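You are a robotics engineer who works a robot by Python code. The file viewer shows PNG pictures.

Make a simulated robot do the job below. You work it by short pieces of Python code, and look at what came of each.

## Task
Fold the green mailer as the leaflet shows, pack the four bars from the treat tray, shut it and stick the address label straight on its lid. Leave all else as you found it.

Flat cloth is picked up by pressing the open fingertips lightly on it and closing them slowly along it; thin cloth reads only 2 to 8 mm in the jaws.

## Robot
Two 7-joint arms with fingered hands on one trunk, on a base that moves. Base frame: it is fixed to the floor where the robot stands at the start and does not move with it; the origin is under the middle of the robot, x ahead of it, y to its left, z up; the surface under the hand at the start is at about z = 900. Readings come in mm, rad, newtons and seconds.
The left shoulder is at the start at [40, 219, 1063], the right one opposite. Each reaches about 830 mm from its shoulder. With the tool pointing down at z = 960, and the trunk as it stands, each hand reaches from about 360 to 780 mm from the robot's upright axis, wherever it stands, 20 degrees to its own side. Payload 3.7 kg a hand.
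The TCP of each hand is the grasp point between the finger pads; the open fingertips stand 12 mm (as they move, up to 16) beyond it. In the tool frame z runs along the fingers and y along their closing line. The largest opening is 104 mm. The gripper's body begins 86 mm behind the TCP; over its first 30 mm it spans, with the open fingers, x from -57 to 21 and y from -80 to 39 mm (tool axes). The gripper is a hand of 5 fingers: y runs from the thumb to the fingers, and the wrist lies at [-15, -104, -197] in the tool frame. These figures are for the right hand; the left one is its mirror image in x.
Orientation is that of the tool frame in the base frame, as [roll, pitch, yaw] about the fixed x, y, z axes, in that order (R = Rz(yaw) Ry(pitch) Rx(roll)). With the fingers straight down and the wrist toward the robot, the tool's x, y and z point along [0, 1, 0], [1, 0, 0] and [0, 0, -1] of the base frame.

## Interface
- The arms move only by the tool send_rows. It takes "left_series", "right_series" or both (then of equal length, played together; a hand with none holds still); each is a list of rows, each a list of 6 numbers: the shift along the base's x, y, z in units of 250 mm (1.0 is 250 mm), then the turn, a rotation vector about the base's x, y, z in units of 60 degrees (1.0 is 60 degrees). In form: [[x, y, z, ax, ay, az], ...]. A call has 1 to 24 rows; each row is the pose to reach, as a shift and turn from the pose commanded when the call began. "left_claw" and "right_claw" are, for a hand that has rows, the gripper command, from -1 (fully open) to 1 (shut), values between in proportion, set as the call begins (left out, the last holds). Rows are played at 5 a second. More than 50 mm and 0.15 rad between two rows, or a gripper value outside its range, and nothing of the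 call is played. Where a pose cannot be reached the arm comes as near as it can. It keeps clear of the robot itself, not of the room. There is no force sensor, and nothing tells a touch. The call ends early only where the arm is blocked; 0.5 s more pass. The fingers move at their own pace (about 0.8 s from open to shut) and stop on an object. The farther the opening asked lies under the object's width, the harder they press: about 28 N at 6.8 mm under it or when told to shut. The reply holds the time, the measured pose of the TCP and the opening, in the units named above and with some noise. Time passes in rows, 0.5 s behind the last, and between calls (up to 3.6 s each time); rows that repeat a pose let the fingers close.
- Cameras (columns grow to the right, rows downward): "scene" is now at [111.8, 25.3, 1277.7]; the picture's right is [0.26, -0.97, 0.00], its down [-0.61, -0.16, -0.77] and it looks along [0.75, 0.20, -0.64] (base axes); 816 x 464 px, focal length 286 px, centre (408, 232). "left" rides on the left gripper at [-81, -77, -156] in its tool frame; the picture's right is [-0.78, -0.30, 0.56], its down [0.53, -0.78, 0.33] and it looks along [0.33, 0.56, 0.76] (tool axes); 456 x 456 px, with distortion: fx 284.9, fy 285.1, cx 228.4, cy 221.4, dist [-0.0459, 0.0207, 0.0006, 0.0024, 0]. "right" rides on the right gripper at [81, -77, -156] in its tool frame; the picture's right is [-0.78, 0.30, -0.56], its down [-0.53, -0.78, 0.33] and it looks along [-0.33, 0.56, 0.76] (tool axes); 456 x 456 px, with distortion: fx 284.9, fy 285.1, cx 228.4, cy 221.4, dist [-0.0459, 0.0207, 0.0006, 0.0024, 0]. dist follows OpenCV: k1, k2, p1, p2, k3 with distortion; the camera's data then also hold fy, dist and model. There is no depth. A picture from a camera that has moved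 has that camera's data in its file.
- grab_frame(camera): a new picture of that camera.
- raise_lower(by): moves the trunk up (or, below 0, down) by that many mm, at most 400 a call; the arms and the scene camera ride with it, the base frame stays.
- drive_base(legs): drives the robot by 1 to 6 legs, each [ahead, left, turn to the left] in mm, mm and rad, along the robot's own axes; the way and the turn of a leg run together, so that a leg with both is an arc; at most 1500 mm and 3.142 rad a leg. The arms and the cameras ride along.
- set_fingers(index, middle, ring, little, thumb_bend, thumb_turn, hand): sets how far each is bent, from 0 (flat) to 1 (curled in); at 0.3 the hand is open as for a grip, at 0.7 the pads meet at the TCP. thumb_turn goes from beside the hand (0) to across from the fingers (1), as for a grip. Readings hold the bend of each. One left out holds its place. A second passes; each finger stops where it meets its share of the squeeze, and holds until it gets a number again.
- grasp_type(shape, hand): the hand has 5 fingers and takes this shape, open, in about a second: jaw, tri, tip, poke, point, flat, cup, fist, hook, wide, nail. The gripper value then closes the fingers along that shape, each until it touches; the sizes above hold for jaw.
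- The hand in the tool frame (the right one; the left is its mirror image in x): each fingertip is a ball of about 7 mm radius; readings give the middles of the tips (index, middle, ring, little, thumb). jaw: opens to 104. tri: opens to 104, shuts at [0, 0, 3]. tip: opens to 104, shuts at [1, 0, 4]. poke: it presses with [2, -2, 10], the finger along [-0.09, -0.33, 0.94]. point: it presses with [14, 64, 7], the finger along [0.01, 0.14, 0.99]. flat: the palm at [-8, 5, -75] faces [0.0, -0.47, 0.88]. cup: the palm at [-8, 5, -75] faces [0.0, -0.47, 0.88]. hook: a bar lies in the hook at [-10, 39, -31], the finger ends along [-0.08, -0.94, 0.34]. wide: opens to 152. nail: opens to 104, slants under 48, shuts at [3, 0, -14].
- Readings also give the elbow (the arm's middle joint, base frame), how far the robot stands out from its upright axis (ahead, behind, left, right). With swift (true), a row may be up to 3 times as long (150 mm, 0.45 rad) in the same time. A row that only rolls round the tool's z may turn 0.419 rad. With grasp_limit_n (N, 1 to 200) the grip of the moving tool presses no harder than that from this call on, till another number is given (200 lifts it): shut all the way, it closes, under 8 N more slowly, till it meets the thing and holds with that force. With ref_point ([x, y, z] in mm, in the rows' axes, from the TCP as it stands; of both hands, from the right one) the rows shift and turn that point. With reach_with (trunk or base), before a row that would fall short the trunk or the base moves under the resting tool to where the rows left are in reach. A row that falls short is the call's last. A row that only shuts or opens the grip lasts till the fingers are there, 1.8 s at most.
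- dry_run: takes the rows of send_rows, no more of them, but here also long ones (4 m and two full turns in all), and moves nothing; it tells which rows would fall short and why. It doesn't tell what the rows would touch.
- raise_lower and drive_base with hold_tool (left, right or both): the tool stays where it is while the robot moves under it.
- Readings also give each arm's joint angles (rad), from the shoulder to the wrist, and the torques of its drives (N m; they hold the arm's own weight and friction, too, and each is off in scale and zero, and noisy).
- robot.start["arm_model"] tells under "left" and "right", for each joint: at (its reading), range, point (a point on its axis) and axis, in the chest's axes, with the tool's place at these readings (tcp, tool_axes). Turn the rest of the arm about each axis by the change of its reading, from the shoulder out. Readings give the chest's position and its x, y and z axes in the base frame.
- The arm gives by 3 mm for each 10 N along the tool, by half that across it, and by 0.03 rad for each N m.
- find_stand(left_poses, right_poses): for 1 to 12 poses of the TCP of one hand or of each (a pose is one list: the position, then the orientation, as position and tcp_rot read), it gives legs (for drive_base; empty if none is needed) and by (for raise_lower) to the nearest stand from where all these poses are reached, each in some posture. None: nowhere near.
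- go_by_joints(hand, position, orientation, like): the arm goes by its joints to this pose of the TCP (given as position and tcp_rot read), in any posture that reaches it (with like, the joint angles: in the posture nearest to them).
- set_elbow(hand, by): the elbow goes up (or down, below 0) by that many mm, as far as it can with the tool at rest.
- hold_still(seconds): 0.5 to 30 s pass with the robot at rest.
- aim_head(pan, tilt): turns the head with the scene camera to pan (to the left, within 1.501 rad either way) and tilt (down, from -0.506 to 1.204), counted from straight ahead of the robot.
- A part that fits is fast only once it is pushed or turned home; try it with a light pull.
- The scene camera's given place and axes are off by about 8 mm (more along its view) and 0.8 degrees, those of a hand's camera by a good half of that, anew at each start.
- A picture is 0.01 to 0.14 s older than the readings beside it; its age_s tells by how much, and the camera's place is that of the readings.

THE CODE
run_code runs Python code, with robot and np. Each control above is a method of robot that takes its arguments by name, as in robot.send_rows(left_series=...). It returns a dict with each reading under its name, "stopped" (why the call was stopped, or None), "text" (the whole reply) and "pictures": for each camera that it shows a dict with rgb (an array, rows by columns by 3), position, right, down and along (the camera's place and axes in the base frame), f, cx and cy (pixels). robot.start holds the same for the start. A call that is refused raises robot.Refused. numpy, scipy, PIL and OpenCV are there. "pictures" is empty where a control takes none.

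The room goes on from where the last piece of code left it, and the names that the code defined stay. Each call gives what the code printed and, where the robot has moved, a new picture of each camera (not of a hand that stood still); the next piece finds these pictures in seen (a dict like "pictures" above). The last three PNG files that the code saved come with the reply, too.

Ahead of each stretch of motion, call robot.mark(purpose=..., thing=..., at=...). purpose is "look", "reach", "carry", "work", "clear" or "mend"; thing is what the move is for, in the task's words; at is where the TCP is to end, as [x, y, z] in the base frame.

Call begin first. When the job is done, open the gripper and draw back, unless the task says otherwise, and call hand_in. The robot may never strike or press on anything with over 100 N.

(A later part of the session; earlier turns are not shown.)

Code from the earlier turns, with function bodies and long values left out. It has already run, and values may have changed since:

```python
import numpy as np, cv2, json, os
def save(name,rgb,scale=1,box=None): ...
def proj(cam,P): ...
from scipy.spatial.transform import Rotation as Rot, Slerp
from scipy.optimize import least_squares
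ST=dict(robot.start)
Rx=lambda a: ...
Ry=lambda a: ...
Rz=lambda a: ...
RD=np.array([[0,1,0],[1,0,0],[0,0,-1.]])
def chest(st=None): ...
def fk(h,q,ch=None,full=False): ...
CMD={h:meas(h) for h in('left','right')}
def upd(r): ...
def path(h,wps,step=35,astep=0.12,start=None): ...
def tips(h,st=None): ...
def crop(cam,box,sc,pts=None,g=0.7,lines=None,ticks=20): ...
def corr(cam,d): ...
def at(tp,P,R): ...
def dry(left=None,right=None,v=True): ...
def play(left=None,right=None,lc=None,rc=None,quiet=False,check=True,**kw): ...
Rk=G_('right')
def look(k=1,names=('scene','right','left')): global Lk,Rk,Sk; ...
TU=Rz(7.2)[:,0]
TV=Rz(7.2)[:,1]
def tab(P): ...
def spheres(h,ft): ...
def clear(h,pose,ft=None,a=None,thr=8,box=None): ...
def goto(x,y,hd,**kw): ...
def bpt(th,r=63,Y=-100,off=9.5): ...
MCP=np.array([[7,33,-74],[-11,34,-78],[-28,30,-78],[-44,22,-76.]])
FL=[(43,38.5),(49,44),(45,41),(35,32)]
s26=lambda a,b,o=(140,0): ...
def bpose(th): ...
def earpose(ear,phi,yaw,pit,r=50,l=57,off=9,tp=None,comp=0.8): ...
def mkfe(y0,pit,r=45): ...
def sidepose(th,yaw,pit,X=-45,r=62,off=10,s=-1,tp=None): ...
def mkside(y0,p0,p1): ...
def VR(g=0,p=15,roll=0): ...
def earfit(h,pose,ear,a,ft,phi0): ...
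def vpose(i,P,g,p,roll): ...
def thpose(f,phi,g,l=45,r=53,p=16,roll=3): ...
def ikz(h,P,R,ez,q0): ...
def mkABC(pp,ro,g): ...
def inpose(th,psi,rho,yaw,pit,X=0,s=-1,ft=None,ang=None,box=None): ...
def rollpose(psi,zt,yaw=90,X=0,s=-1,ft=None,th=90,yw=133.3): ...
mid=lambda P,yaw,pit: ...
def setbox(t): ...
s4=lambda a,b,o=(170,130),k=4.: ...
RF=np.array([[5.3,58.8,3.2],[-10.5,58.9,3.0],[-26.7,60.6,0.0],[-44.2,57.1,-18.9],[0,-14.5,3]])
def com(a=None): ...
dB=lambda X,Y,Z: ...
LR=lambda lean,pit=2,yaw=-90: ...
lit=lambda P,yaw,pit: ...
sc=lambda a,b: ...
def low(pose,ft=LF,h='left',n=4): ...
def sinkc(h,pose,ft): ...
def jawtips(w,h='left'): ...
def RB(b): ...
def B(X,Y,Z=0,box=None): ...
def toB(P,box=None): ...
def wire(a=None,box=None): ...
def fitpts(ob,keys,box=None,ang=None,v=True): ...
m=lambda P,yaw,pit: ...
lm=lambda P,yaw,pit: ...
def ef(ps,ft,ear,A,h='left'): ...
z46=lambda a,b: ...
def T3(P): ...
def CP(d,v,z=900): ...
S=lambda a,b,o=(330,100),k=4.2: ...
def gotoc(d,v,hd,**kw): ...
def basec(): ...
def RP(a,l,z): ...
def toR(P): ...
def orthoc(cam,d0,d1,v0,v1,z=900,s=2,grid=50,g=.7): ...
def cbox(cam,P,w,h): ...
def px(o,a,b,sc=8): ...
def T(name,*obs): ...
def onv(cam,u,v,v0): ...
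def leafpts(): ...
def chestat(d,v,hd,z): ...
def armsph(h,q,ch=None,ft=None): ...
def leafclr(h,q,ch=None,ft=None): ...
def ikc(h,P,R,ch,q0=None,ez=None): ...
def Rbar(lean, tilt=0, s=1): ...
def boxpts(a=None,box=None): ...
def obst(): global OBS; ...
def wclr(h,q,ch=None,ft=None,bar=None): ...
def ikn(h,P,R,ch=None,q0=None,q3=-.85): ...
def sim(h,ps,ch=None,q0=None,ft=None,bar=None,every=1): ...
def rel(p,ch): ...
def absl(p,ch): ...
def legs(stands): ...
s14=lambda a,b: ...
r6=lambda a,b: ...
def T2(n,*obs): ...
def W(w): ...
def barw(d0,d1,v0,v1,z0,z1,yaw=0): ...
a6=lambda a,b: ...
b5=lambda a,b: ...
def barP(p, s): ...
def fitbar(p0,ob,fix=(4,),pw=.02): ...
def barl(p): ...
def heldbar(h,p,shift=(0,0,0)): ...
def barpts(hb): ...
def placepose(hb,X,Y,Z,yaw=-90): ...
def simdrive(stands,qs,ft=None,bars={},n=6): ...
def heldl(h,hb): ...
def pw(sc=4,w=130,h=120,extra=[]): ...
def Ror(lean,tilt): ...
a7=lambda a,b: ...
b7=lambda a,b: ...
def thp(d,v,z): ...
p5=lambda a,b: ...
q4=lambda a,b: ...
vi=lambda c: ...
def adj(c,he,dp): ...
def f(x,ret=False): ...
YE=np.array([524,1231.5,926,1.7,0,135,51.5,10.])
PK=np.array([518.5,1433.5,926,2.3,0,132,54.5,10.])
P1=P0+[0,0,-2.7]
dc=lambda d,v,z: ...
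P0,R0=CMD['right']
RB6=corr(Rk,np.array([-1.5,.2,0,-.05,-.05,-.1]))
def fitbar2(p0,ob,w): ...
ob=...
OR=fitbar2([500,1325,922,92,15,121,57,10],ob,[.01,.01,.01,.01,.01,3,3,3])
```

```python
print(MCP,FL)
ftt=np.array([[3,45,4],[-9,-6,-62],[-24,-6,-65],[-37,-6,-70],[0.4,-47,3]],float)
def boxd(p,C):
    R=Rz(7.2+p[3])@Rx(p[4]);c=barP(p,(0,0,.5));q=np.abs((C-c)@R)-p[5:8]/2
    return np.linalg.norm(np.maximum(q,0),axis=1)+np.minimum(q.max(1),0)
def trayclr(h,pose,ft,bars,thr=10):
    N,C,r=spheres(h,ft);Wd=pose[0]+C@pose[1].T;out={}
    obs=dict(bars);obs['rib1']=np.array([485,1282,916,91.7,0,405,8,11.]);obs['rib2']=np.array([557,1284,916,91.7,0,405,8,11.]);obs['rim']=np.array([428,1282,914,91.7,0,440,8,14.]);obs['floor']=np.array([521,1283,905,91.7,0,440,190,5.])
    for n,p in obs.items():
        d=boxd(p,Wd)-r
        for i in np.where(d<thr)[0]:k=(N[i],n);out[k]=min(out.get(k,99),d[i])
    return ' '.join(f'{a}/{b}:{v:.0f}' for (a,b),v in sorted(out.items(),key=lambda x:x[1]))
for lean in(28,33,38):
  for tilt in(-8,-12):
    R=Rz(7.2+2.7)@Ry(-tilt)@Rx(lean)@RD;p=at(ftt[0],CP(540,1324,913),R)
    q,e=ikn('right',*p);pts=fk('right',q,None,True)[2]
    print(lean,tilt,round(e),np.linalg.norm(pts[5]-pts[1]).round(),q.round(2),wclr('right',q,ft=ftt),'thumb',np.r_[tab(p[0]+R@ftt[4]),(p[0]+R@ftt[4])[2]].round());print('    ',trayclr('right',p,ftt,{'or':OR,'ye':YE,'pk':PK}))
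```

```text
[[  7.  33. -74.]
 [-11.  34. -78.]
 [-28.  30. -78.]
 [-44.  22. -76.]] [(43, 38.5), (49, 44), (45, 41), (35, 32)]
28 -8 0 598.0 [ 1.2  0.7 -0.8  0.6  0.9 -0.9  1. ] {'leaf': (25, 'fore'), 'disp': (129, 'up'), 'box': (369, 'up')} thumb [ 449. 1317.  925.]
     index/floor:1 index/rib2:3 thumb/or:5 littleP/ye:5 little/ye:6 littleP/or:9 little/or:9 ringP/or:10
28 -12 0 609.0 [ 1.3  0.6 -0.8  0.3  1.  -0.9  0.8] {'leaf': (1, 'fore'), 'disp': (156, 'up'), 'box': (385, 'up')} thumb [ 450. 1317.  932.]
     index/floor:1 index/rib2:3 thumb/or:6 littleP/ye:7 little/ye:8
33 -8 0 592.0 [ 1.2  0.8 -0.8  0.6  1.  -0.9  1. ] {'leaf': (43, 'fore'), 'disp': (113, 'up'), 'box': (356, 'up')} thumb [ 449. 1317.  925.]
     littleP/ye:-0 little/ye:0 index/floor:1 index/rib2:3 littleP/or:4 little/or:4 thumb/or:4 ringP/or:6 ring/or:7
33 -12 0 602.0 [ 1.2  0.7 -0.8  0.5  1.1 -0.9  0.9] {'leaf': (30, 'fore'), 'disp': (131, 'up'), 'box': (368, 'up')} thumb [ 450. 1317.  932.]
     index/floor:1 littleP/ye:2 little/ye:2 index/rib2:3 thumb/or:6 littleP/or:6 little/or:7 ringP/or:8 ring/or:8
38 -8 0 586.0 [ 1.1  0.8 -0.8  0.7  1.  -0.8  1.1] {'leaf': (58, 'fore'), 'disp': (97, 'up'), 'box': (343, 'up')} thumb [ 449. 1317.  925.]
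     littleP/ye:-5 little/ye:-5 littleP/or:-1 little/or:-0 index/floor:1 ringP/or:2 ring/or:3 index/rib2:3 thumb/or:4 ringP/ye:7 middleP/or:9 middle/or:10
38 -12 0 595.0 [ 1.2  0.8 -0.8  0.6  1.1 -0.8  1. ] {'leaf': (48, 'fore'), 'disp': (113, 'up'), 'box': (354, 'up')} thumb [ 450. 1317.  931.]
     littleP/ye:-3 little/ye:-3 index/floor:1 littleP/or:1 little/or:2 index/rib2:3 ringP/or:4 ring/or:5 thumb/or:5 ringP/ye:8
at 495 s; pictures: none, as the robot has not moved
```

```python
robot.mark(purpose='mend',thing='orange bar',at=[float(x) for x in CP(495,1322,928)])
upd(robot.set_fingers(index=0.25,middle=0.39,ring=1.0,little=1.0,thumb_bend=0.37,thumb_turn=1.0,hand='right'))
fo=np.array(ST['right_fingertips']);print(fo,ST['right_bend'],RF)
fc=fo.copy();fc[1]=[-12.4,34,6];fc[4]=[0.6,-35,0]
def Rpinch(vt,dirw,lean):
    # tool vector vt -> world dirw, rolled about it
    R0_=Rz(7.2+2.7)@Rx(lean)@RD;a=R0_@vt;a/=np.linalg.norm(a);ax=np.cross(a,dirw);return Rot.from_rotvec(ax/np.linalg.norm(ax)*np.arccos(a@dirw)).as_matrix()@R0_
for lean in(30,35,40):
  for sl in(12,16):
    dw=Rz(7.2+2.7)@Ry(sl)@[1,0,0];R=Rpinch(fc[1]-fc[4],dw,lean);p=at(fc[1],CP(529.5,1324,913),R)
    q,e=ikn('right',*p);pts=fk('right',q,None,True)[2]
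    print(lean,sl,round(e),np.linalg.norm(pts[5]-pts[1]).round(),q.round(2),wclr('right',q,ft=fo),'tips open',[np.r_[tab(t),t[2]].round() for t in (p[0]+fo@R.T)[[0,1,4]]]);print('    ',trayclr('right',p,fo,{'or':OR,'ye':YE,'pk':PK}))
```

```text
[[  4.9  32.2   7.5]
 [ -9.7  20.7   3.9]
 [-25.2  -9.2 -61.7]
 [-36.   -9.6 -67.5]
 [  0.4 -49.4   2.2]] [0.48, 0.59, 1.0, 1.0, 0.37, 0.99] [[  5.3  58.8   3.2]
 [-10.5  58.9   3. ]
 [-26.7  60.6   0. ]
 [-44.2  57.1 -18.9]
 [  0.  -14.5   3. ]]
30 12 0 590.0 [ 1.1  0.8 -0.8  0.7  1.  -0.8  0.9] {'leaf': (43, 'fore'), 'disp': (112, 'up'), 'box': (355, 'up')} tips open [array([ 526., 1339.,  921.]), array([ 516., 1323.,  917.]), array([ 446., 1319.,  926.])]
     middle/or:-8 index/or:-0 middle/floor:4 thumb/or:8 index/floor:9
30 16 0 600.0 [ 1.2  0.7 -0.8  0.5  1.1 -0.8  0.8] {'leaf': (31, 'fore'), 'disp': (128, 'up'), 'box': (366, 'up')} tips open [array([ 526., 1339.,  921.]), array([ 517., 1323.,  918.]), array([ 447., 1319.,  932.])]
     middle/or:-7 index/or:0 middle/floor:5 thumb/or:9 index/floor:9
35 12 0 585.0 [ 1.1  0.8 -0.8  0.7  1.  -0.7  0.9] {'leaf': (57, 'fore'), 'disp': (96, 'up'), 'box': (343, 'up')} tips open [array([ 526., 1338.,  922.]), array([ 516., 1323.,  917.]), array([ 446., 1320.,  926.])]
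     middle/or:-8 index/or:1 middle/floor:4 thumb/or:7 littleP/or:9 littleP/ye:9 little/or:9 little/ye:9 index/floor:10
35 16 0 593.0 [ 1.1  0.8 -0.8  0.6  1.1 -0.8  0.8] {'leaf': (48, 'fore'), 'disp': (111, 'up'), 'box': (353, 'up')} tips open [array([ 526., 1338.,  922.]), array([ 517., 1323.,  918.]), array([ 447., 1320.,  932.])]
     middle/or:-7 index/or:2 middle/floor:5 thumb/or:8 littleP/ye:9 little/ye:10
40 12 0 580.0 [ 1.1  0.8 -0.8  0.8  1.1 -0.6  1. ] {'leaf': (69, 'fore'), 'disp': (81, 'up'), 'box': (332, 'up')} tips open [array([ 526., 1338.,  923.]), array([ 516., 1323.,  917.]), array([ 446., 1320.,  926.])]
     middle/or:-8 index/or:2 littleP/or:4 littleP/ye:4 middle/floor:4 little/or:4 little/ye:5 thumb/or:7 ringP/or:8 ring/or:9
40 16 0 588.0 [ 1.1  0.8 -0.8  0.7  1.2 -0.7  0.9] {'leaf': (63, 'fore'), 'disp': (94, 'up'), 'box': (341, 'up')} tips open [array([ 527., 1338.,  923.]), array([ 517., 1323.,  918.]), array([ 447., 1320.,  932.])]
     middle/or:-7 index/or:3 littleP/ye:5 middle/floor:5 littleP/or:5 little/ye:6 little/or:6 thumb/or:8 ringP/or:9 ring/or:10
at 496 s; pictures: scene, right
```

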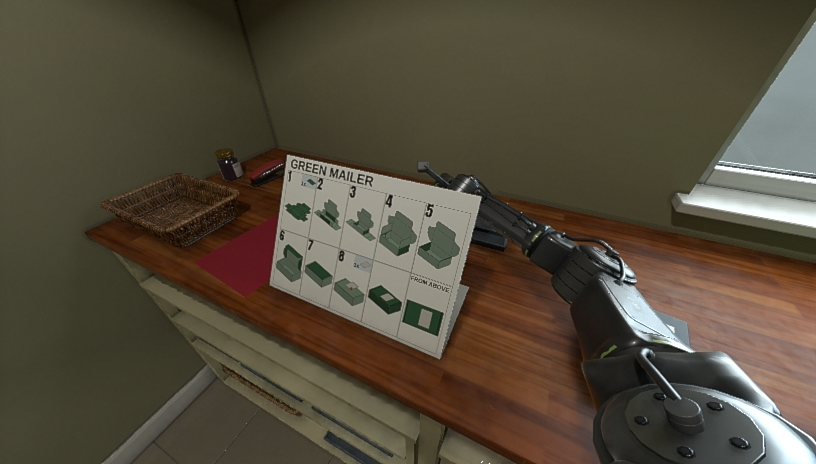

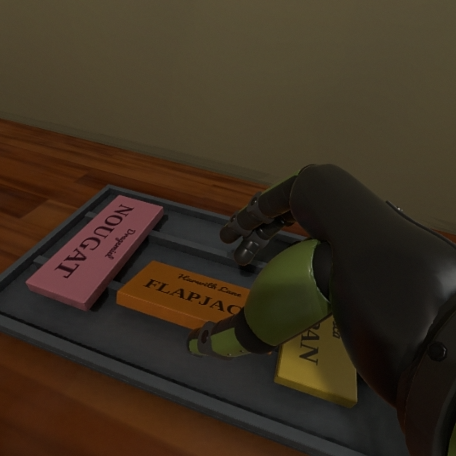

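```python
upd(robot.set_fingers(index=0.25,middle=0.39,hand='right'))
fo=np.array(ST['right_fingertips']);print(fo,ST['right_bend'])
```

```text
[[  5.8  53.6   4.6]
 [-10.7  42.5   5.3]
 [-25.2  -9.2 -61.7]
 [-36.   -9.6 -67.5]
 [ -0.5 -50.8   3. ]] [0.33, 0.42, 1.0, 1.0, 0.37, 0.98]
at 497 s; pictures: scene, right
```

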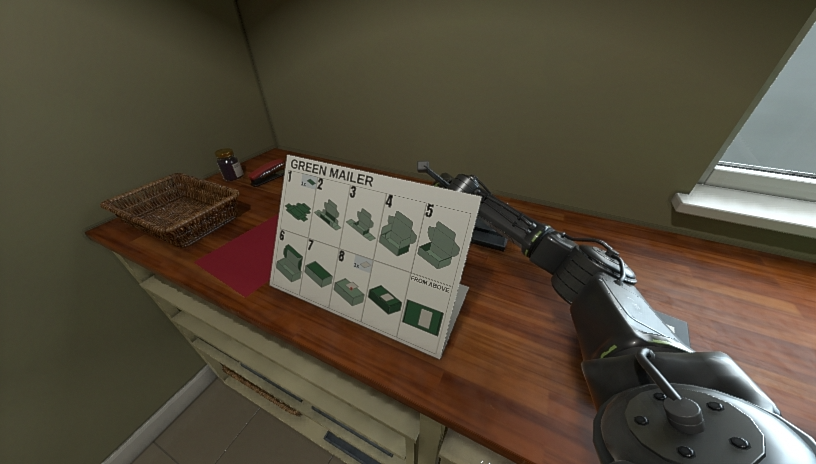

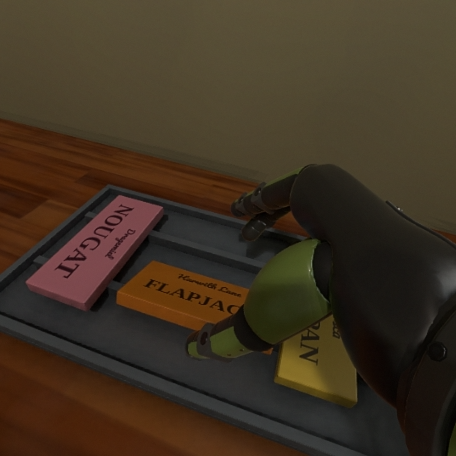

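```python
upd(robot.set_fingers(index=0.41,hand='right'))
fo=np.array(ST['right_fingertips']);print(fo,ST['right_bend'])
fc=fo.copy();fc[1]=[-11.5,34,5.8];fc[4]=[0.3,-35,0.5]
dw=Rz(7.2+2.7)@Ry(14)@[1,0,0];Rp=Rpinch(fc[1]-fc[4],dw,36);pp=at(fc[1],CP(528.5,1323.5,913.3),Rp)
print([np.r_[tab(t),t[2]].round(1) for t in (pp[0]+fo@Rp.T)[[0,1,4]]],[np.r_[tab(t),t[2]].round(1) for t in (pp[0]+fc@Rp.T)[[1,4]]],trayclr('right',pp,fo,{'or':OR,'ye':YE,'pk':PK}))
ap=path('right',[(pp[0]+dc(-2,-8,32),Rp),(pp[0]+dc(0,0,10),Rp,12),(*pp,5)],astep=.09)
for p in ap:print(trayclr('right',p,fo,{'or':OR,'ye':YE,'pk':PK},thr=6))
sim('right',ap,ft=fo);print(dry(None,ap))
```

```text
[[  6.3  61.2   1.5]
 [-11.2  46.9   3.9]
 [-25.2  -9.2 -61.7]
 [-36.   -9.6 -67.5]
 [ -0.5 -50.8   3. ]] [0.29, 0.39, 1.0, 1.0, 0.36, 0.98]
[array([ 554.9, 1338.8,  925.3]), array([ 541.5, 1324.4,  913.9]), array([ 444.5, 1319. ,  929.1])] [array([ 528.5, 1323.5,  913.3]), array([ 460.5, 1320.3,  930.3])] middle/rib2:0 middle/floor:2 index/rib2:2 littleP/ye:7 little/ye:8 littleP/or:8 little/or:9 thumb/or:9






middle/rib2:6
middle/rib2:3
middle/rib2:0 middle/floor:2 index/rib2:2
[ 492. 1308.] 969.0 e0 m1.10(4) sw536 elb [218. 922.] 1086.0 {'leaf': (61, 'fore'), 'disp': (65, 'up'), 'box': (298, 'up')}
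[ 493. 1310.] 966.0 e0 m1.03(4) sw545 elb [219. 929.] 1090.0 {'leaf': (63, 'fore'), 'disp': (72, 'up'), 'box': (304, 'up')}
[ 493. 1312.] 964.0 e0 m0.96(4) sw556 elb [219. 937.] 1094.0 {'leaf': (64, 'fore'), 'disp': (79, 'up'), 'box': (312, 'up')}
[ 493. 1314.] 962.0 e0 m0.87(4) sw566 elb [219. 948.] 1098.0 {'leaf': (63, 'fore'), 'disp': (88, 'up'), 'box': (321, 'up')}
[ 493. 1317.] 960.0 e0 m0.76(4) sw578 elb [218. 961.] 1104.0 {'leaf': (60, 'fore'), 'disp': (99, 'up'), 'box': (332, 'up')}
[ 494. 1321.] 949.0 e0 m0.71(4) sw582 elb [215. 968.] 1101.0 {'leaf': (58, 'fore'), 'disp': (101, 'up'), 'box': (338, 'up')}
[ 495. 1325.] 938.0 e0 m0.66(4) sw587 elb [212. 976.] 1098.0 {'leaf': (55, 'fore'), 'disp': (104, 'up'), 'box': (344, 'up')}
[ 495. 1325.] 933.0 e0 m0.66(4) sw588 elb [212. 977.] 1096.0 {'leaf': (55, 'fore'), 'disp': (103, 'up'), 'box': (345, 'up')}
[ 495. 1325.] 928.0 e0 m0.65(4) sw588 elb [211. 978.] 1094.0 {'leaf': (55, 'fore'), 'disp': (102, 'up'), 'box': (346, 'up')}
every row is in reach
True
at 498 s; pictures: scene, right
```

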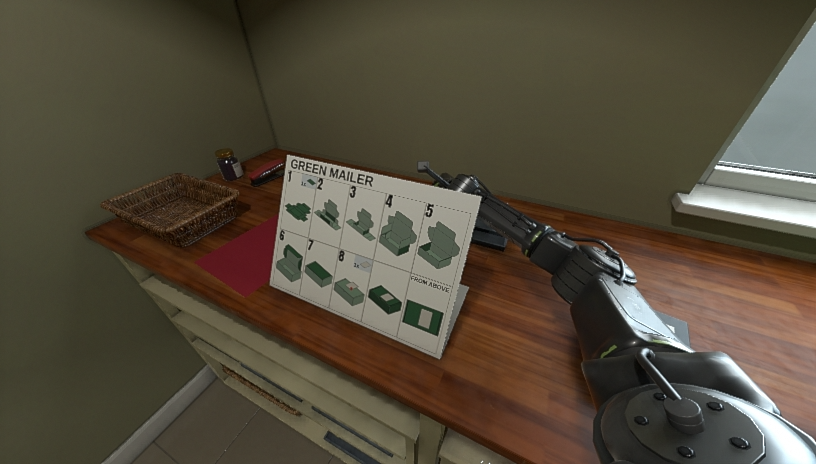

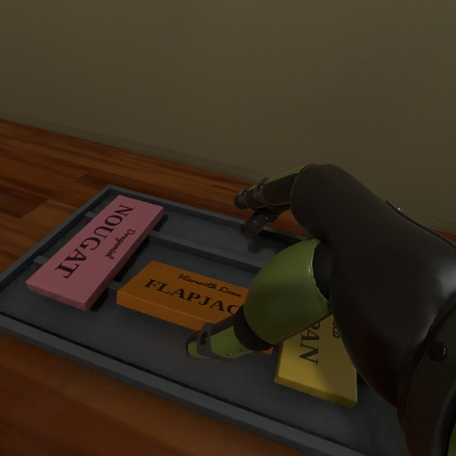

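```python
pp=(pp[0]+dc(-3.5,0,-0.5),Rp)
ap=path('right',[(pp[0]+dc(-2,-8,32),Rp),(pp[0]+dc(0,0,10),Rp,12),(*pp,5)],astep=.11)
play(right=ap);print([np.r_[tab(t),t[2]].round(1) for t in tips('right')],ST['right_bend'],wclr('right',ST['right_joint angles']))
look(3,('right',));RB7=corr(Rk,np.array([-1.5,.2,0,-.05,-.05,-.1]));save('a.png',crop(RB7,(60,130,380,420),3.5,lines=barl(PK)+barl(OR)+barl(YE),ticks=10))
```

```text
right p [692.2 899.1 928.8] err [-2.5  1.9  1.7] rerr [-0.1 -0.3 -0. ] w 96.8 q [1.06, 0.78, -0.71, 0.74, 1.0, -0.79, 0.94] elb [454.0, 515.1, 1083.0]
t 500.3 stopped None chest [-40.6, 451.7, 1183.6]
[array([ 548.2, 1341.4,  926.8]), array([ 536.3, 1326.4,  915.3]), array([ 490.7, 1269. ,  963.3]), array([ 491.8, 1256.9,  961.4]), array([ 438.8, 1321.2,  930. ])] [0.28, 0.4, 1.0, 1.0, 0.36, 0.98] {'leaf': (58, 'fore'), 'disp': (91, 'up'), 'box': (344, 'up')}
at 500 s; pictures: scene, right, a.png
```

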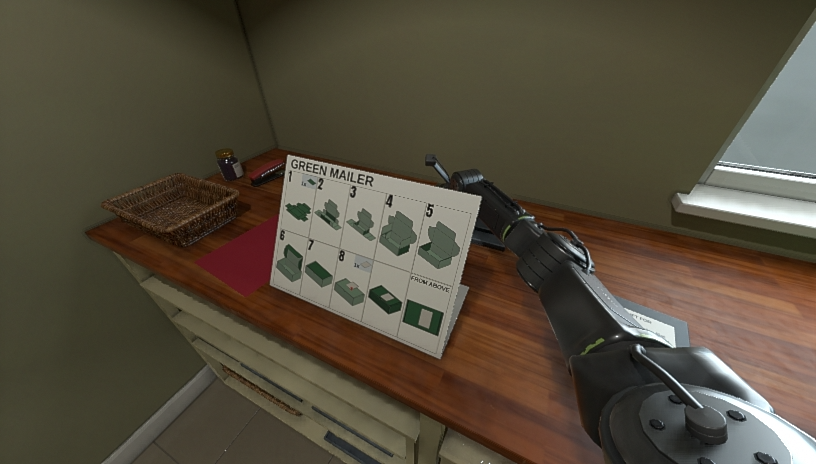

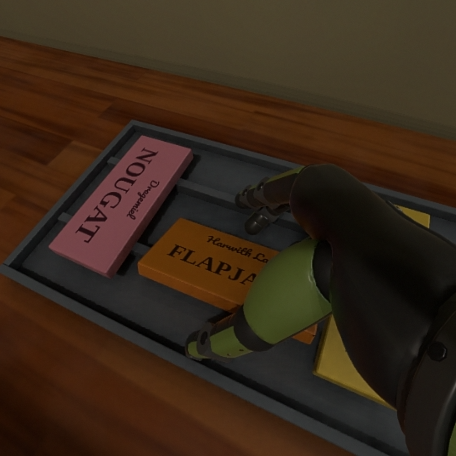

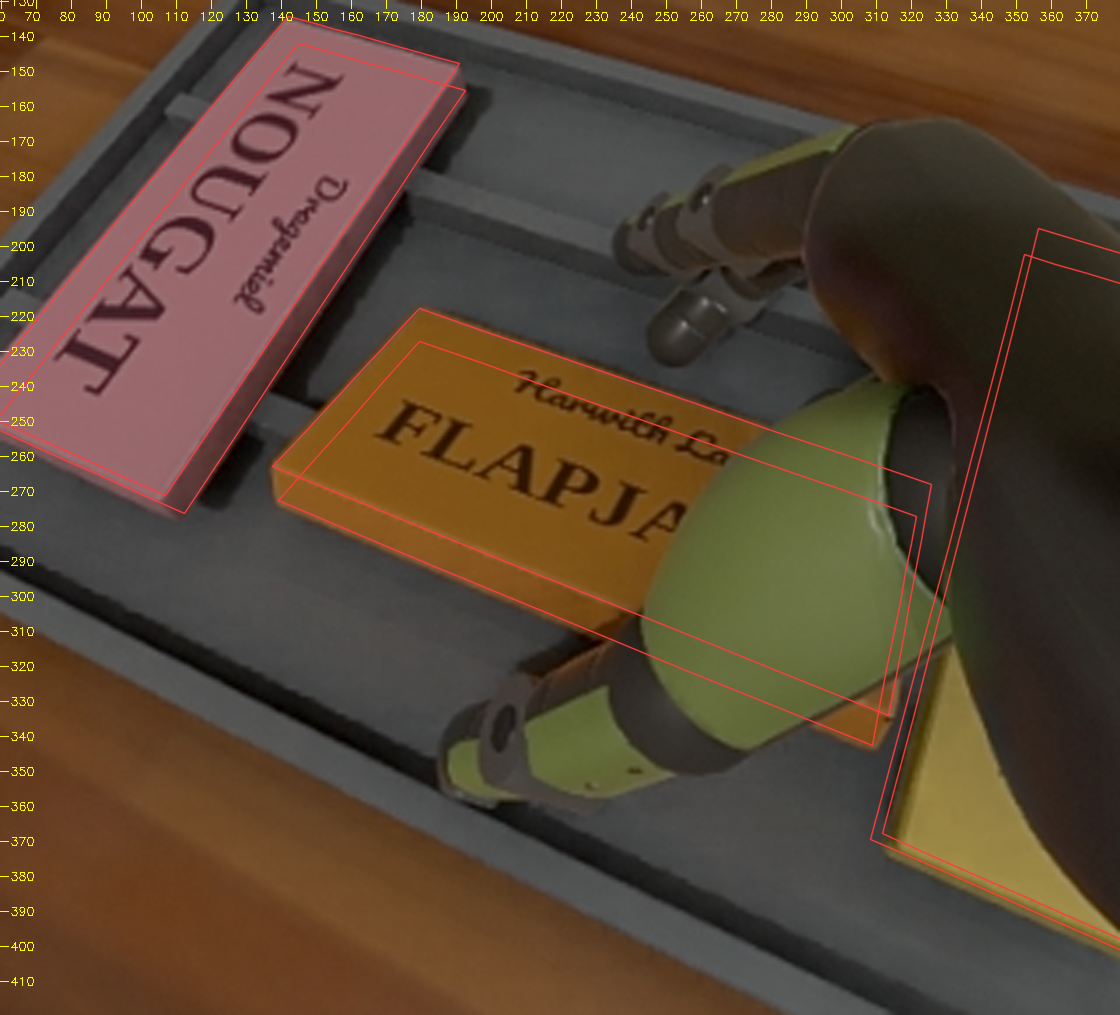

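```python
P1=CMD['right'][0]+dc(3,-2,-3)
play(right=[(P1,Rp)]);print([np.r_[tab(t),t[2]].round(1) for t in tips('right')])
upd(robot.set_fingers(middle=0.68,thumb_bend=0.62,thumb_turn=1.0,hand='right'))
print([np.r_[tab(t),t[2]].round(1) for t in tips('right')],ST['right_bend'])
upd(robot.hold_still(seconds=1.0))
print([np.r_[tab(t),t[2]].round(1) for t in tips('right')],ST['right_bend'])
look(3,('right',));RB7=corr(Rk,np.array([-1.5,.2,0,-.05,-.05,-.1]));save('a.png',crop(RB7,(60,130,380,420),3.5,lines=barl(PK)+barl(OR)+barl(YE),ticks=10))
```

```text
right p [695.4 896.9 928.5] err [-2.5  1.3  4.4] rerr [ 0.1 -0.7  0.2] w 96.8 q [1.07, 0.77, -0.7, 0.71, 1.01, -0.78, 0.91] elb [454.9, 513.9, 1087.0]
t 501.0 stopped None chest [-43.3, 451.0, 1183.7]
[array([ 551.1, 1339. ,  927. ]), array([ 537.1, 1324.2,  915.6]), array([ 493.5, 1266.3,  962.8]), array([ 494.6, 1254.2,  960.8]), array([ 441.7, 1318.5,  929.3])]
[array([ 551.5, 1339.4,  926.7]), array([ 537.7, 1325.3,  915.8]), array([ 493.8, 1266.9,  962.7]), array([ 494.9, 1254.8,  960.8]), array([ 467.6, 1322.6,  926.7])] [0.28, 0.41, 1.0, 1.0, 0.43, 1.0]
[array([ 551.6, 1339.5,  926.6]), array([ 537.8, 1325.4,  915.7]), array([ 493.9, 1266.9,  962.6]), array([ 495. , 1254.9,  960.7]), array([ 468.7, 1323.6,  925.1])] [0.28, 0.4, 1.0, 1.0, 0.63, 1.0]
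at 503 s; pictures: scene, right, a.png
```

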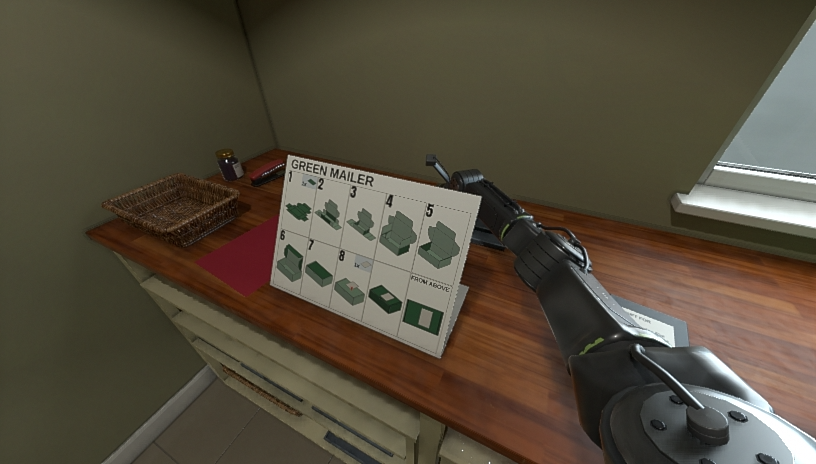

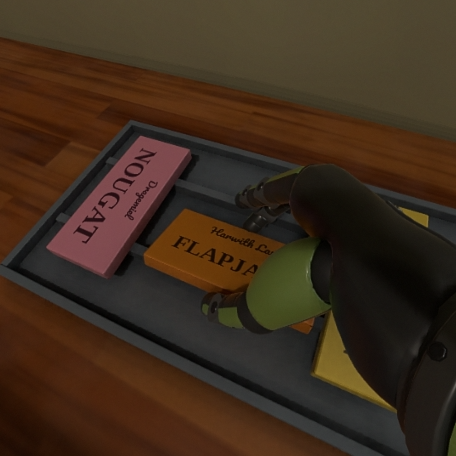

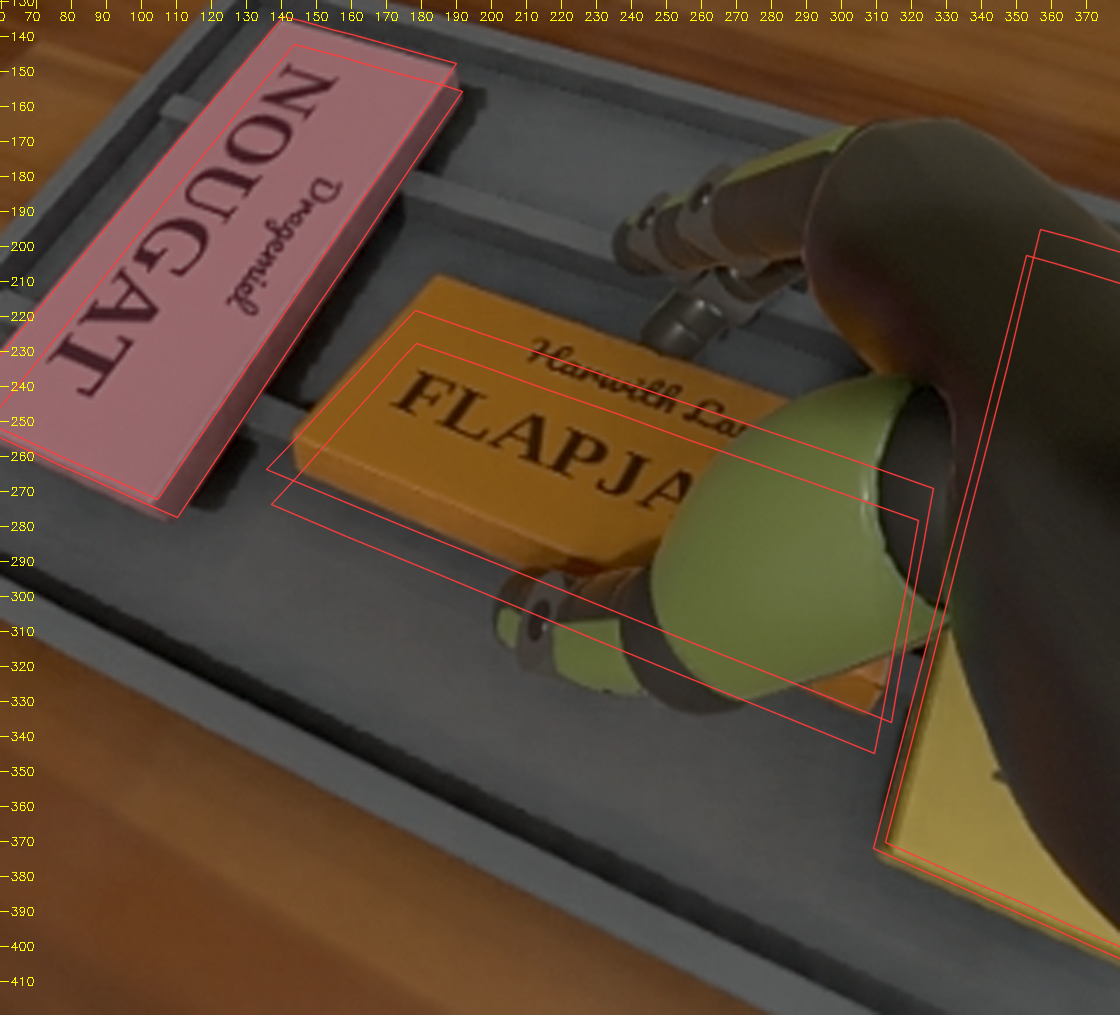

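```python
P0=CMD['right'][0]
robot.mark(purpose='carry',thing='orange bar',at=[float(x) for x in B(12,0,25)])
play(right=path('right',[(P0+dc(0,0,12),Rp,2.5),(P0+dc(0,0,26),Rp,5)]))
print([np.r_[tab(t),t[2]].round(1) for t in tips('right')],ST['right_bend'],ST['right_fingertips'])
look(3,('right',));RB8=corr(Rk,np.array([-1.5,.2,0,-.05,-.05,-.1]));save('a.png',crop(RB8,(60,130,380,420),3.5,lines=barl(PK)+barl(YE),ticks=10))
```

```text
right p [698.2 897.1 950.9] err [0.3 1.5 0.8] rerr [-0.2  0.   0. ] w 66.2 q [1.1, 0.78, -0.7, 0.74, 1.0, -0.84, 0.92] elb [455.8, 515.6, 1091.4]
t 505.3 stopped None chest [-39.1, 452.8, 1184.0]
[array([ 553.9, 1338.7,  948.6]), array([ 545.4, 1323.5,  937.7]), array([ 496.6, 1266.2,  985.3]), array([ 497.7, 1254.1,  983.4]), array([ 474.8, 1322.5,  948.2])] [0.28, 0.37, 1.0, 1.0, 0.63, 1.0] [[6.8, 60.3, 1.8], [-11.4, 50.7, 2.7], [-25.2, -9.2, -61.7], [-36.0, -9.6, -67.5], [-1.6, -20.0, 4.3]]
at 505 s; pictures: scene, right, a.png
```

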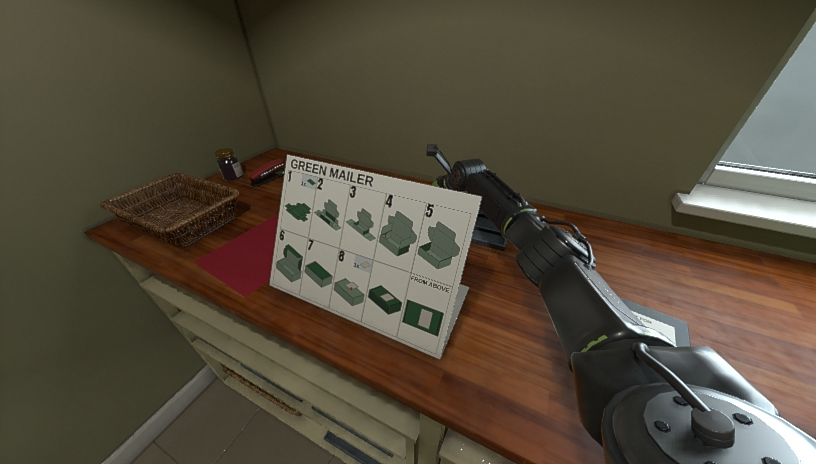

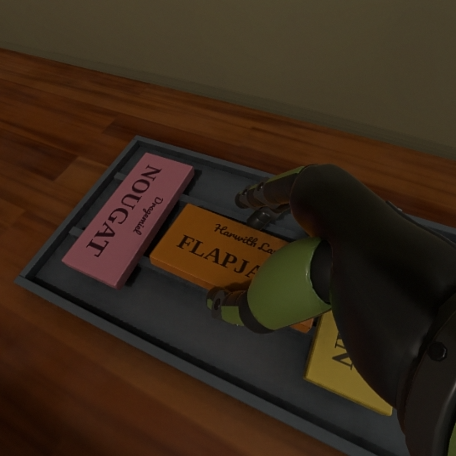

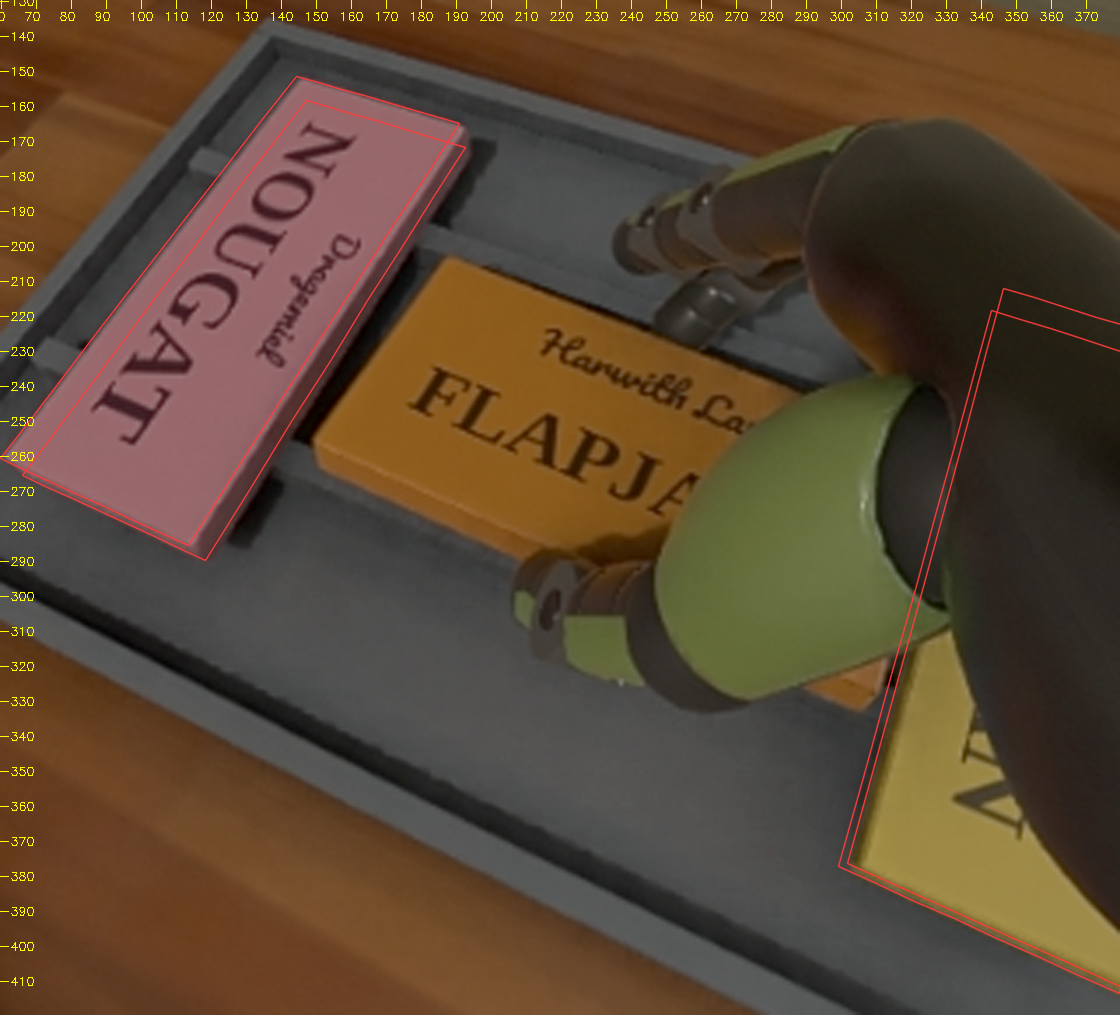

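```python
upd(robot.set_fingers(middle=0.47,hand='right'))
print([np.r_[tab(t),t[2]].round(1) for t in tips('right')],ST['right_bend'],ST['right_fingertips'])
look(3,('right',));RB8=corr(Rk,np.array([-1.5,.2,0,-.05,-.05,-.1]));save('a.png',crop(RB8,(60,130,380,420),3.5,lines=barl(PK)+barl(YE),ticks=10))
```

```text
[array([ 553.6, 1338.1,  947.2]), array([ 542.6, 1323.5,  936.4]), array([ 496.3, 1265.7,  984. ]), array([ 497.4, 1253.6,  982.2]), array([ 474.1, 1322. ,  946.7])] [0.28, 0.39, 1.0, 1.0, 0.45, 1.0] [[6.8, 60.3, 1.8], [-10.7, 48.3, 3.4], [-25.2, -9.2, -61.7], [-36.0, -9.6, -67.5], [-1.6, -20.4, 4.4]]
at 506 s; pictures: scene, a.png
```

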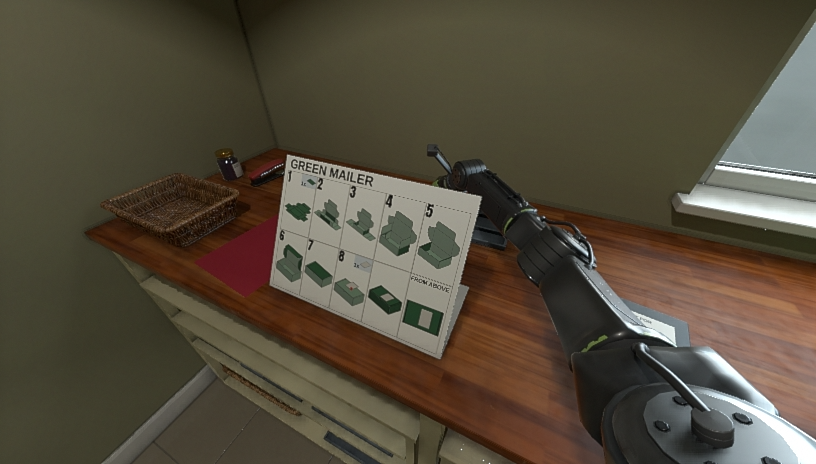

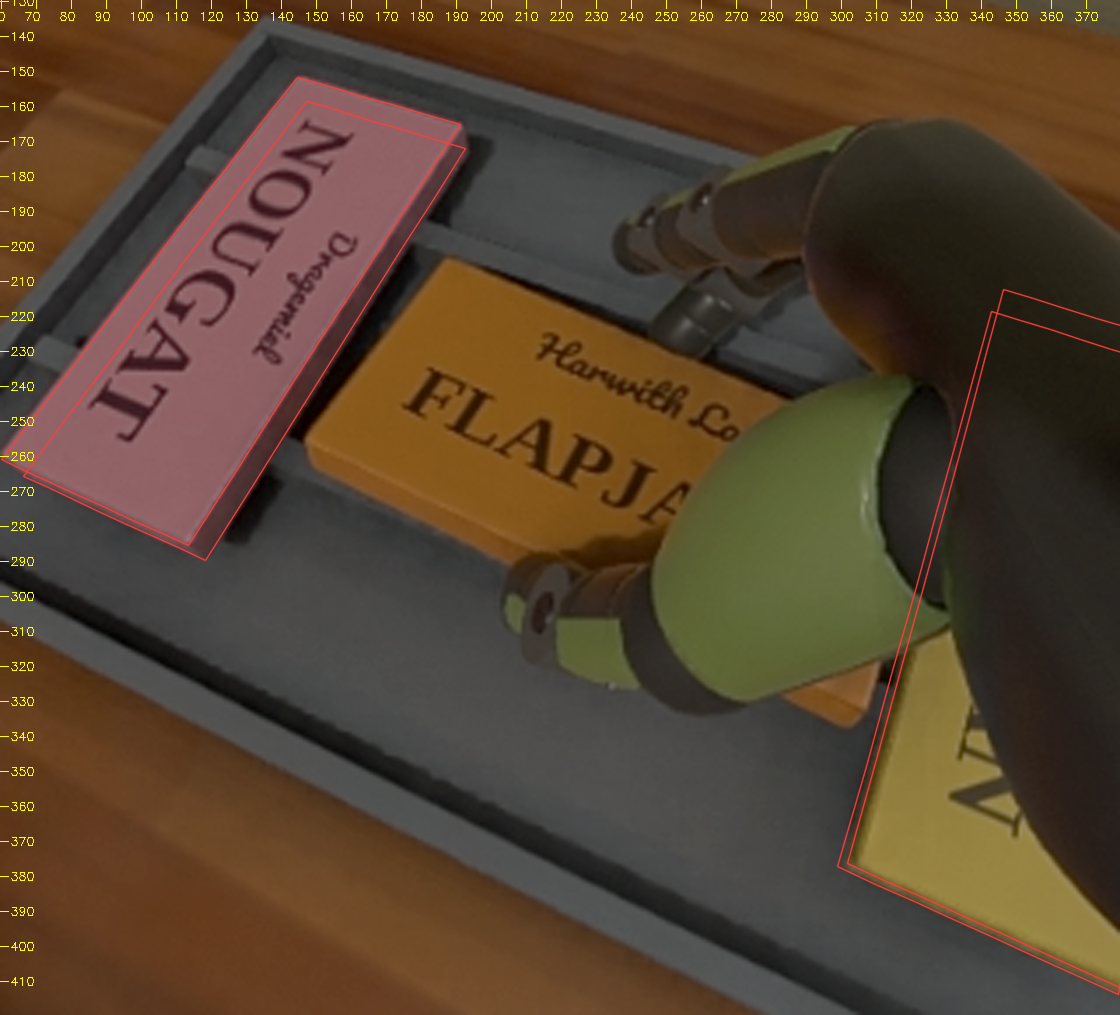

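```python
q35=lambda a,b:px((60,130),a,b,3.5)
ob=[(RB8,(1,1,0),q35(307,438)),(RB8,(1,1,1),q35(309,466)),(RB8,(1,-1,0),q35(444,259)),(RB8,(-1,1,1),q35(851,728)),(RB8,(-1,1,0),q35(867,708))]
ORh=fitbar2([508,1323,947,92,13,121,57,10],ob,[.01,.01,.01,.01,.01,3,3,3])
HB=heldbar('right',ORh);print(HB['c']);bp=barpts(HB);ft=ST['right_fingertips']
P0,R0=CMD['right']
cA=(CP(360,1010,1045),Rz(40)@R0)
pr=path('right',[(P0+dc(0,-25,40),R0,20),(CP(485,1180,1020),Rz(8)@R0),(CP(455,1090,1035),Rz(25)@R0),cA],step=28,astep=.08)
q=sim('right',pr,ft=ft,bar=bp,every=2);print(dry(None,pr))
M2=(-480,880,45);C_=(-510,735,24);chC=chestat(*C_,ST['chest position'][2])
simdrive([M2,C_],{'right':q},bars={'right':bp},n=4)
hov=absl(rel(cA,chest()),chC)
ps=path('right',[placepose(HB,-30,0,125,90),placepose(HB,5,0,90,90),placepose(HB,8,0,22,90)],step=70,astep=.3,start=hov)
sim('right',ps,chC,q,ft,bp);print(clear('right',ps[-1],thr=15),toB(ps[-1][0]+np.array(ft)@ps[-1][1].T).round())
```

```text
[ 507.  1322.6  943.    88.9    8.3  121.    57.    10.1] res 1.8
[-8.2 12.2  7. ]
[ 495. 1314.] 963.0 e0 m0.77(4) sw577 elb [219. 959.] 1104.0 {'leaf': (62, 'fore'), 'disp': (99, 'up'), 'box': (330, 'up')}
[ 495. 1298.] 990.0 e0 m0.87(4) sw566 elb [225. 938.] 1115.0 {'leaf': (70, 'fore'), 'disp': (98, 'up'), 'box': (312, 'up')}
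[ 491. 1251.] 1002.0 e0 m1.01(4) sw549 elb [229. 888.] 1123.0 {'leaf': (103, 'fore'), 'disp': (93, 'up'), 'box': (263, 'up')}
[ 487. 1204.] 1014.0 e0 m1.10(4) sw536 elb [227. 844.] 1136.0 {'leaf': (136, 'fore'), 'disp': (106, 'up'), 'box': (220, 'up')}
[ 477. 1158.] 1024.0 e0 m1.12(6) sw529 elb [220. 806.] 1153.0 {'leaf': (170, 'hand'), 'disp': (122, 'up'), 'box': (186, 'up')}
[ 462. 1112.] 1031.0 e0 m0.91(5) sw530 elb [211. 776.] 1169.0 {'leaf': (176, 'hand'), 'disp': (139, 'up'), 'box': (163, 'up')}
[ 436. 1074.] 1037.0 e0 m0.66(5) sw521 elb [197. 747.] 1193.0 {'leaf': (180, 'hand'), 'disp': (159, 'up'), 'box': (148, 'up')}
[ 398. 1042.] 1041.0 e0 m0.38(5) sw500 elb [176. 719.] 1233.0 {'leaf': (161, 'hand'), 'disp': (162, 'hand'), 'box': (153, 'up')}
[ 360. 1010.] 1045.0 e0 m0.07(5) sw481 elb [154. 707.] 1279.0 {'leaf': (143, 'hand'), 'disp': (124, 'hand'), 'box': (184, 'fore')}
every row is in reach
True
[-335.  945.   56.] right [318. 937.] leaf:163h disp:67h box:150f
[-382.  920.   52.] right [270. 871.] leaf:194h disp:52h box:114f
[-430.  899.   49.] right [217. 807.] leaf:237h disp:51h box:78h
[-480.  880.   45.] right [160. 747.] disp:51h box:78h
[-483.  843.   40.] right [142. 652.] disp:55h box:38h
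[-488.  806.   34.] right [116. 559.] disp:124h box:45h
[-498.  770.   29.] right [ 82. 469.] disp:215h box:46h
[-510.  735.   24.] right [ 40. 382.] box:45h
[ 88. 379.] 1041.0 e0 m0.27(5) sw516 elb [-271.  256.] 1228.0 {'leaf': (667, 'hand'), 'disp': (301, 'hand'), 'box': (46, 'hand')}
[137. 376.] 1037.0 e0 m0.52(5) sw552 elb [-228.  273.] 1176.0 {'leaf': (668, 'hand'), 'disp': (301, 'hand'), 'box': (46, 'hand')}
[172. 380.] 1002.0 e0 m0.63(5) sw580 elb [-187.  303.] 1147.0 {'leaf': (668, 'hand'), 'disp': (293, 'hand'), 'box': (20, 'hand')}
[175. 380.] 934.0 e0 m0.54(5) sw591 elb [-177.  318.] 1121.0 {'leaf': (671, 'hand'), 'disp': (293, 'hand'), 'box': (12, 'hand')}
middleP/b:11 middle/b:11 palm/iR:12 [[ 53.  16.  38.]
 [ 44.   2.  26.]
 [ -7. -57.  66.]
 [ -6. -69.  65.]
 [-25.  -1.  26.]]
at 506 s; pictures: scene
```

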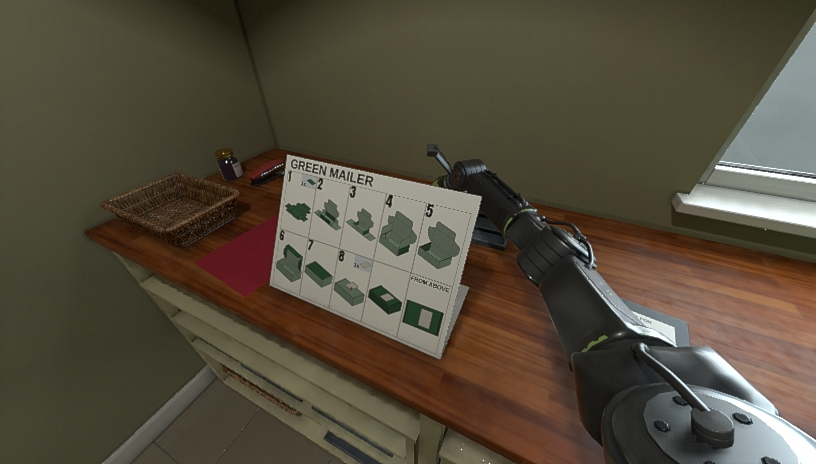

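```python
Rl=Rz(7.2)@Ry(-8)@Rz(-7.2)@R0
cA=(CP(355,1030,1050),Rz(25)@Rl)
pr=path('right',[(P0+dc(0,-25,40),R0,20),(CP(485,1180,1020),Rz(6)@R0),(CP(450,1095,1038),Rz(16)@Rl),cA],step=28,astep=.08)
q=sim('right',pr,ft=ft,bar=bp,every=4);print(dry(None,pr))
M2=(-480,880,45);C_=(-485,710,23);chC=chestat(*C_,ST['chest position'][2])
simdrive([M2,C_],{'right':q},bars={'right':bp},n=4)
hov=absl(rel(cA,chest()),chC)
ps=path('right',[placepose(HB,-30,5,125,90),placepose(HB,5,8,90,90),placepose(HB,8,8,22,90)],step=70,astep=.3,start=hov)
sim('right',ps,chC,q,ft,bp);print(clear('right',ps[-1],thr=15))
```

```text
[ 495. 1314.] 963.0 e0 m0.77(4) sw577 elb [219. 959.] 1104.0 {'leaf': (62, 'fore'), 'disp': (99, 'up'), 'box': (330, 'up')}
[ 491. 1251.] 1002.0 e0 m1.02(4) sw547 elb [229. 887.] 1122.0 {'leaf': (102, 'fore'), 'disp': (92, 'up'), 'box': (263, 'up')}
[ 476. 1159.] 1024.0 e0 m1.15(2) sw513 elb [217. 794.] 1157.0 {'leaf': (159, 'hand'), 'disp': (126, 'up'), 'box': (176, 'up')}
[ 431. 1082.] 1040.0 e0 m0.70(5) sw468 elb [175. 718.] 1232.0 {'leaf': (141, 'hand'), 'disp': (175, 'fore'), 'box': (152, 'up')}
[ 355. 1030.] 1050.0 e0 m0.12(5) sw414 elb [122. 681.] 1296.0 {'leaf': (136, 'hand'), 'disp': (125, 'hand'), 'box': (189, 'fore')}
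every row is in reach
True
[-335.  945.   56.] right [315. 958.] leaf:143h disp:67h box:161f
[-382.  920.   52.] right [267. 891.] leaf:176h disp:63h box:132f
[-430.  899.   49.] right [216. 828.] leaf:224h disp:62h box:112h
[-480.  880.   45.] right [160. 768.] disp:62h box:117h
[-475.  837.   40.] right [151. 664.] disp:65h box:51h
[-474.  795.   34.] right [132. 562.] disp:133h box:46h
[-478.  752.   28.] right [104. 463.] disp:228h box:56h
[-485.  710.   23.] right [ 66. 366.] box:57h
[102. 374.] 1044.0 e0 m0.07(5) sw464 elb [-280.  229.] 1272.0 {'leaf': (676, 'hand'), 'disp': (311, 'hand'), 'box': (50, 'hand')}
[137. 381.] 1037.0 e0 m0.44(5) sw516 elb [-232.  233.] 1196.0 {'leaf': (663, 'hand'), 'disp': (296, 'hand'), 'box': (46, 'hand')}
[171. 388.] 1002.0 e0 m0.55(5) sw542 elb [-198.  252.] 1160.0 {'leaf': (660, 'hand'), 'disp': (285, 'hand'), 'box': (18, 'hand')}
[174. 388.] 934.0 e0 m0.45(5) sw553 elb [-189.  261.] 1135.0 {'leaf': (663, 'hand'), 'disp': (285, 'hand'), 'box': (13, 'hand')}
middleP/b:11 middle/b:11
at 506 s; pictures: scene
```

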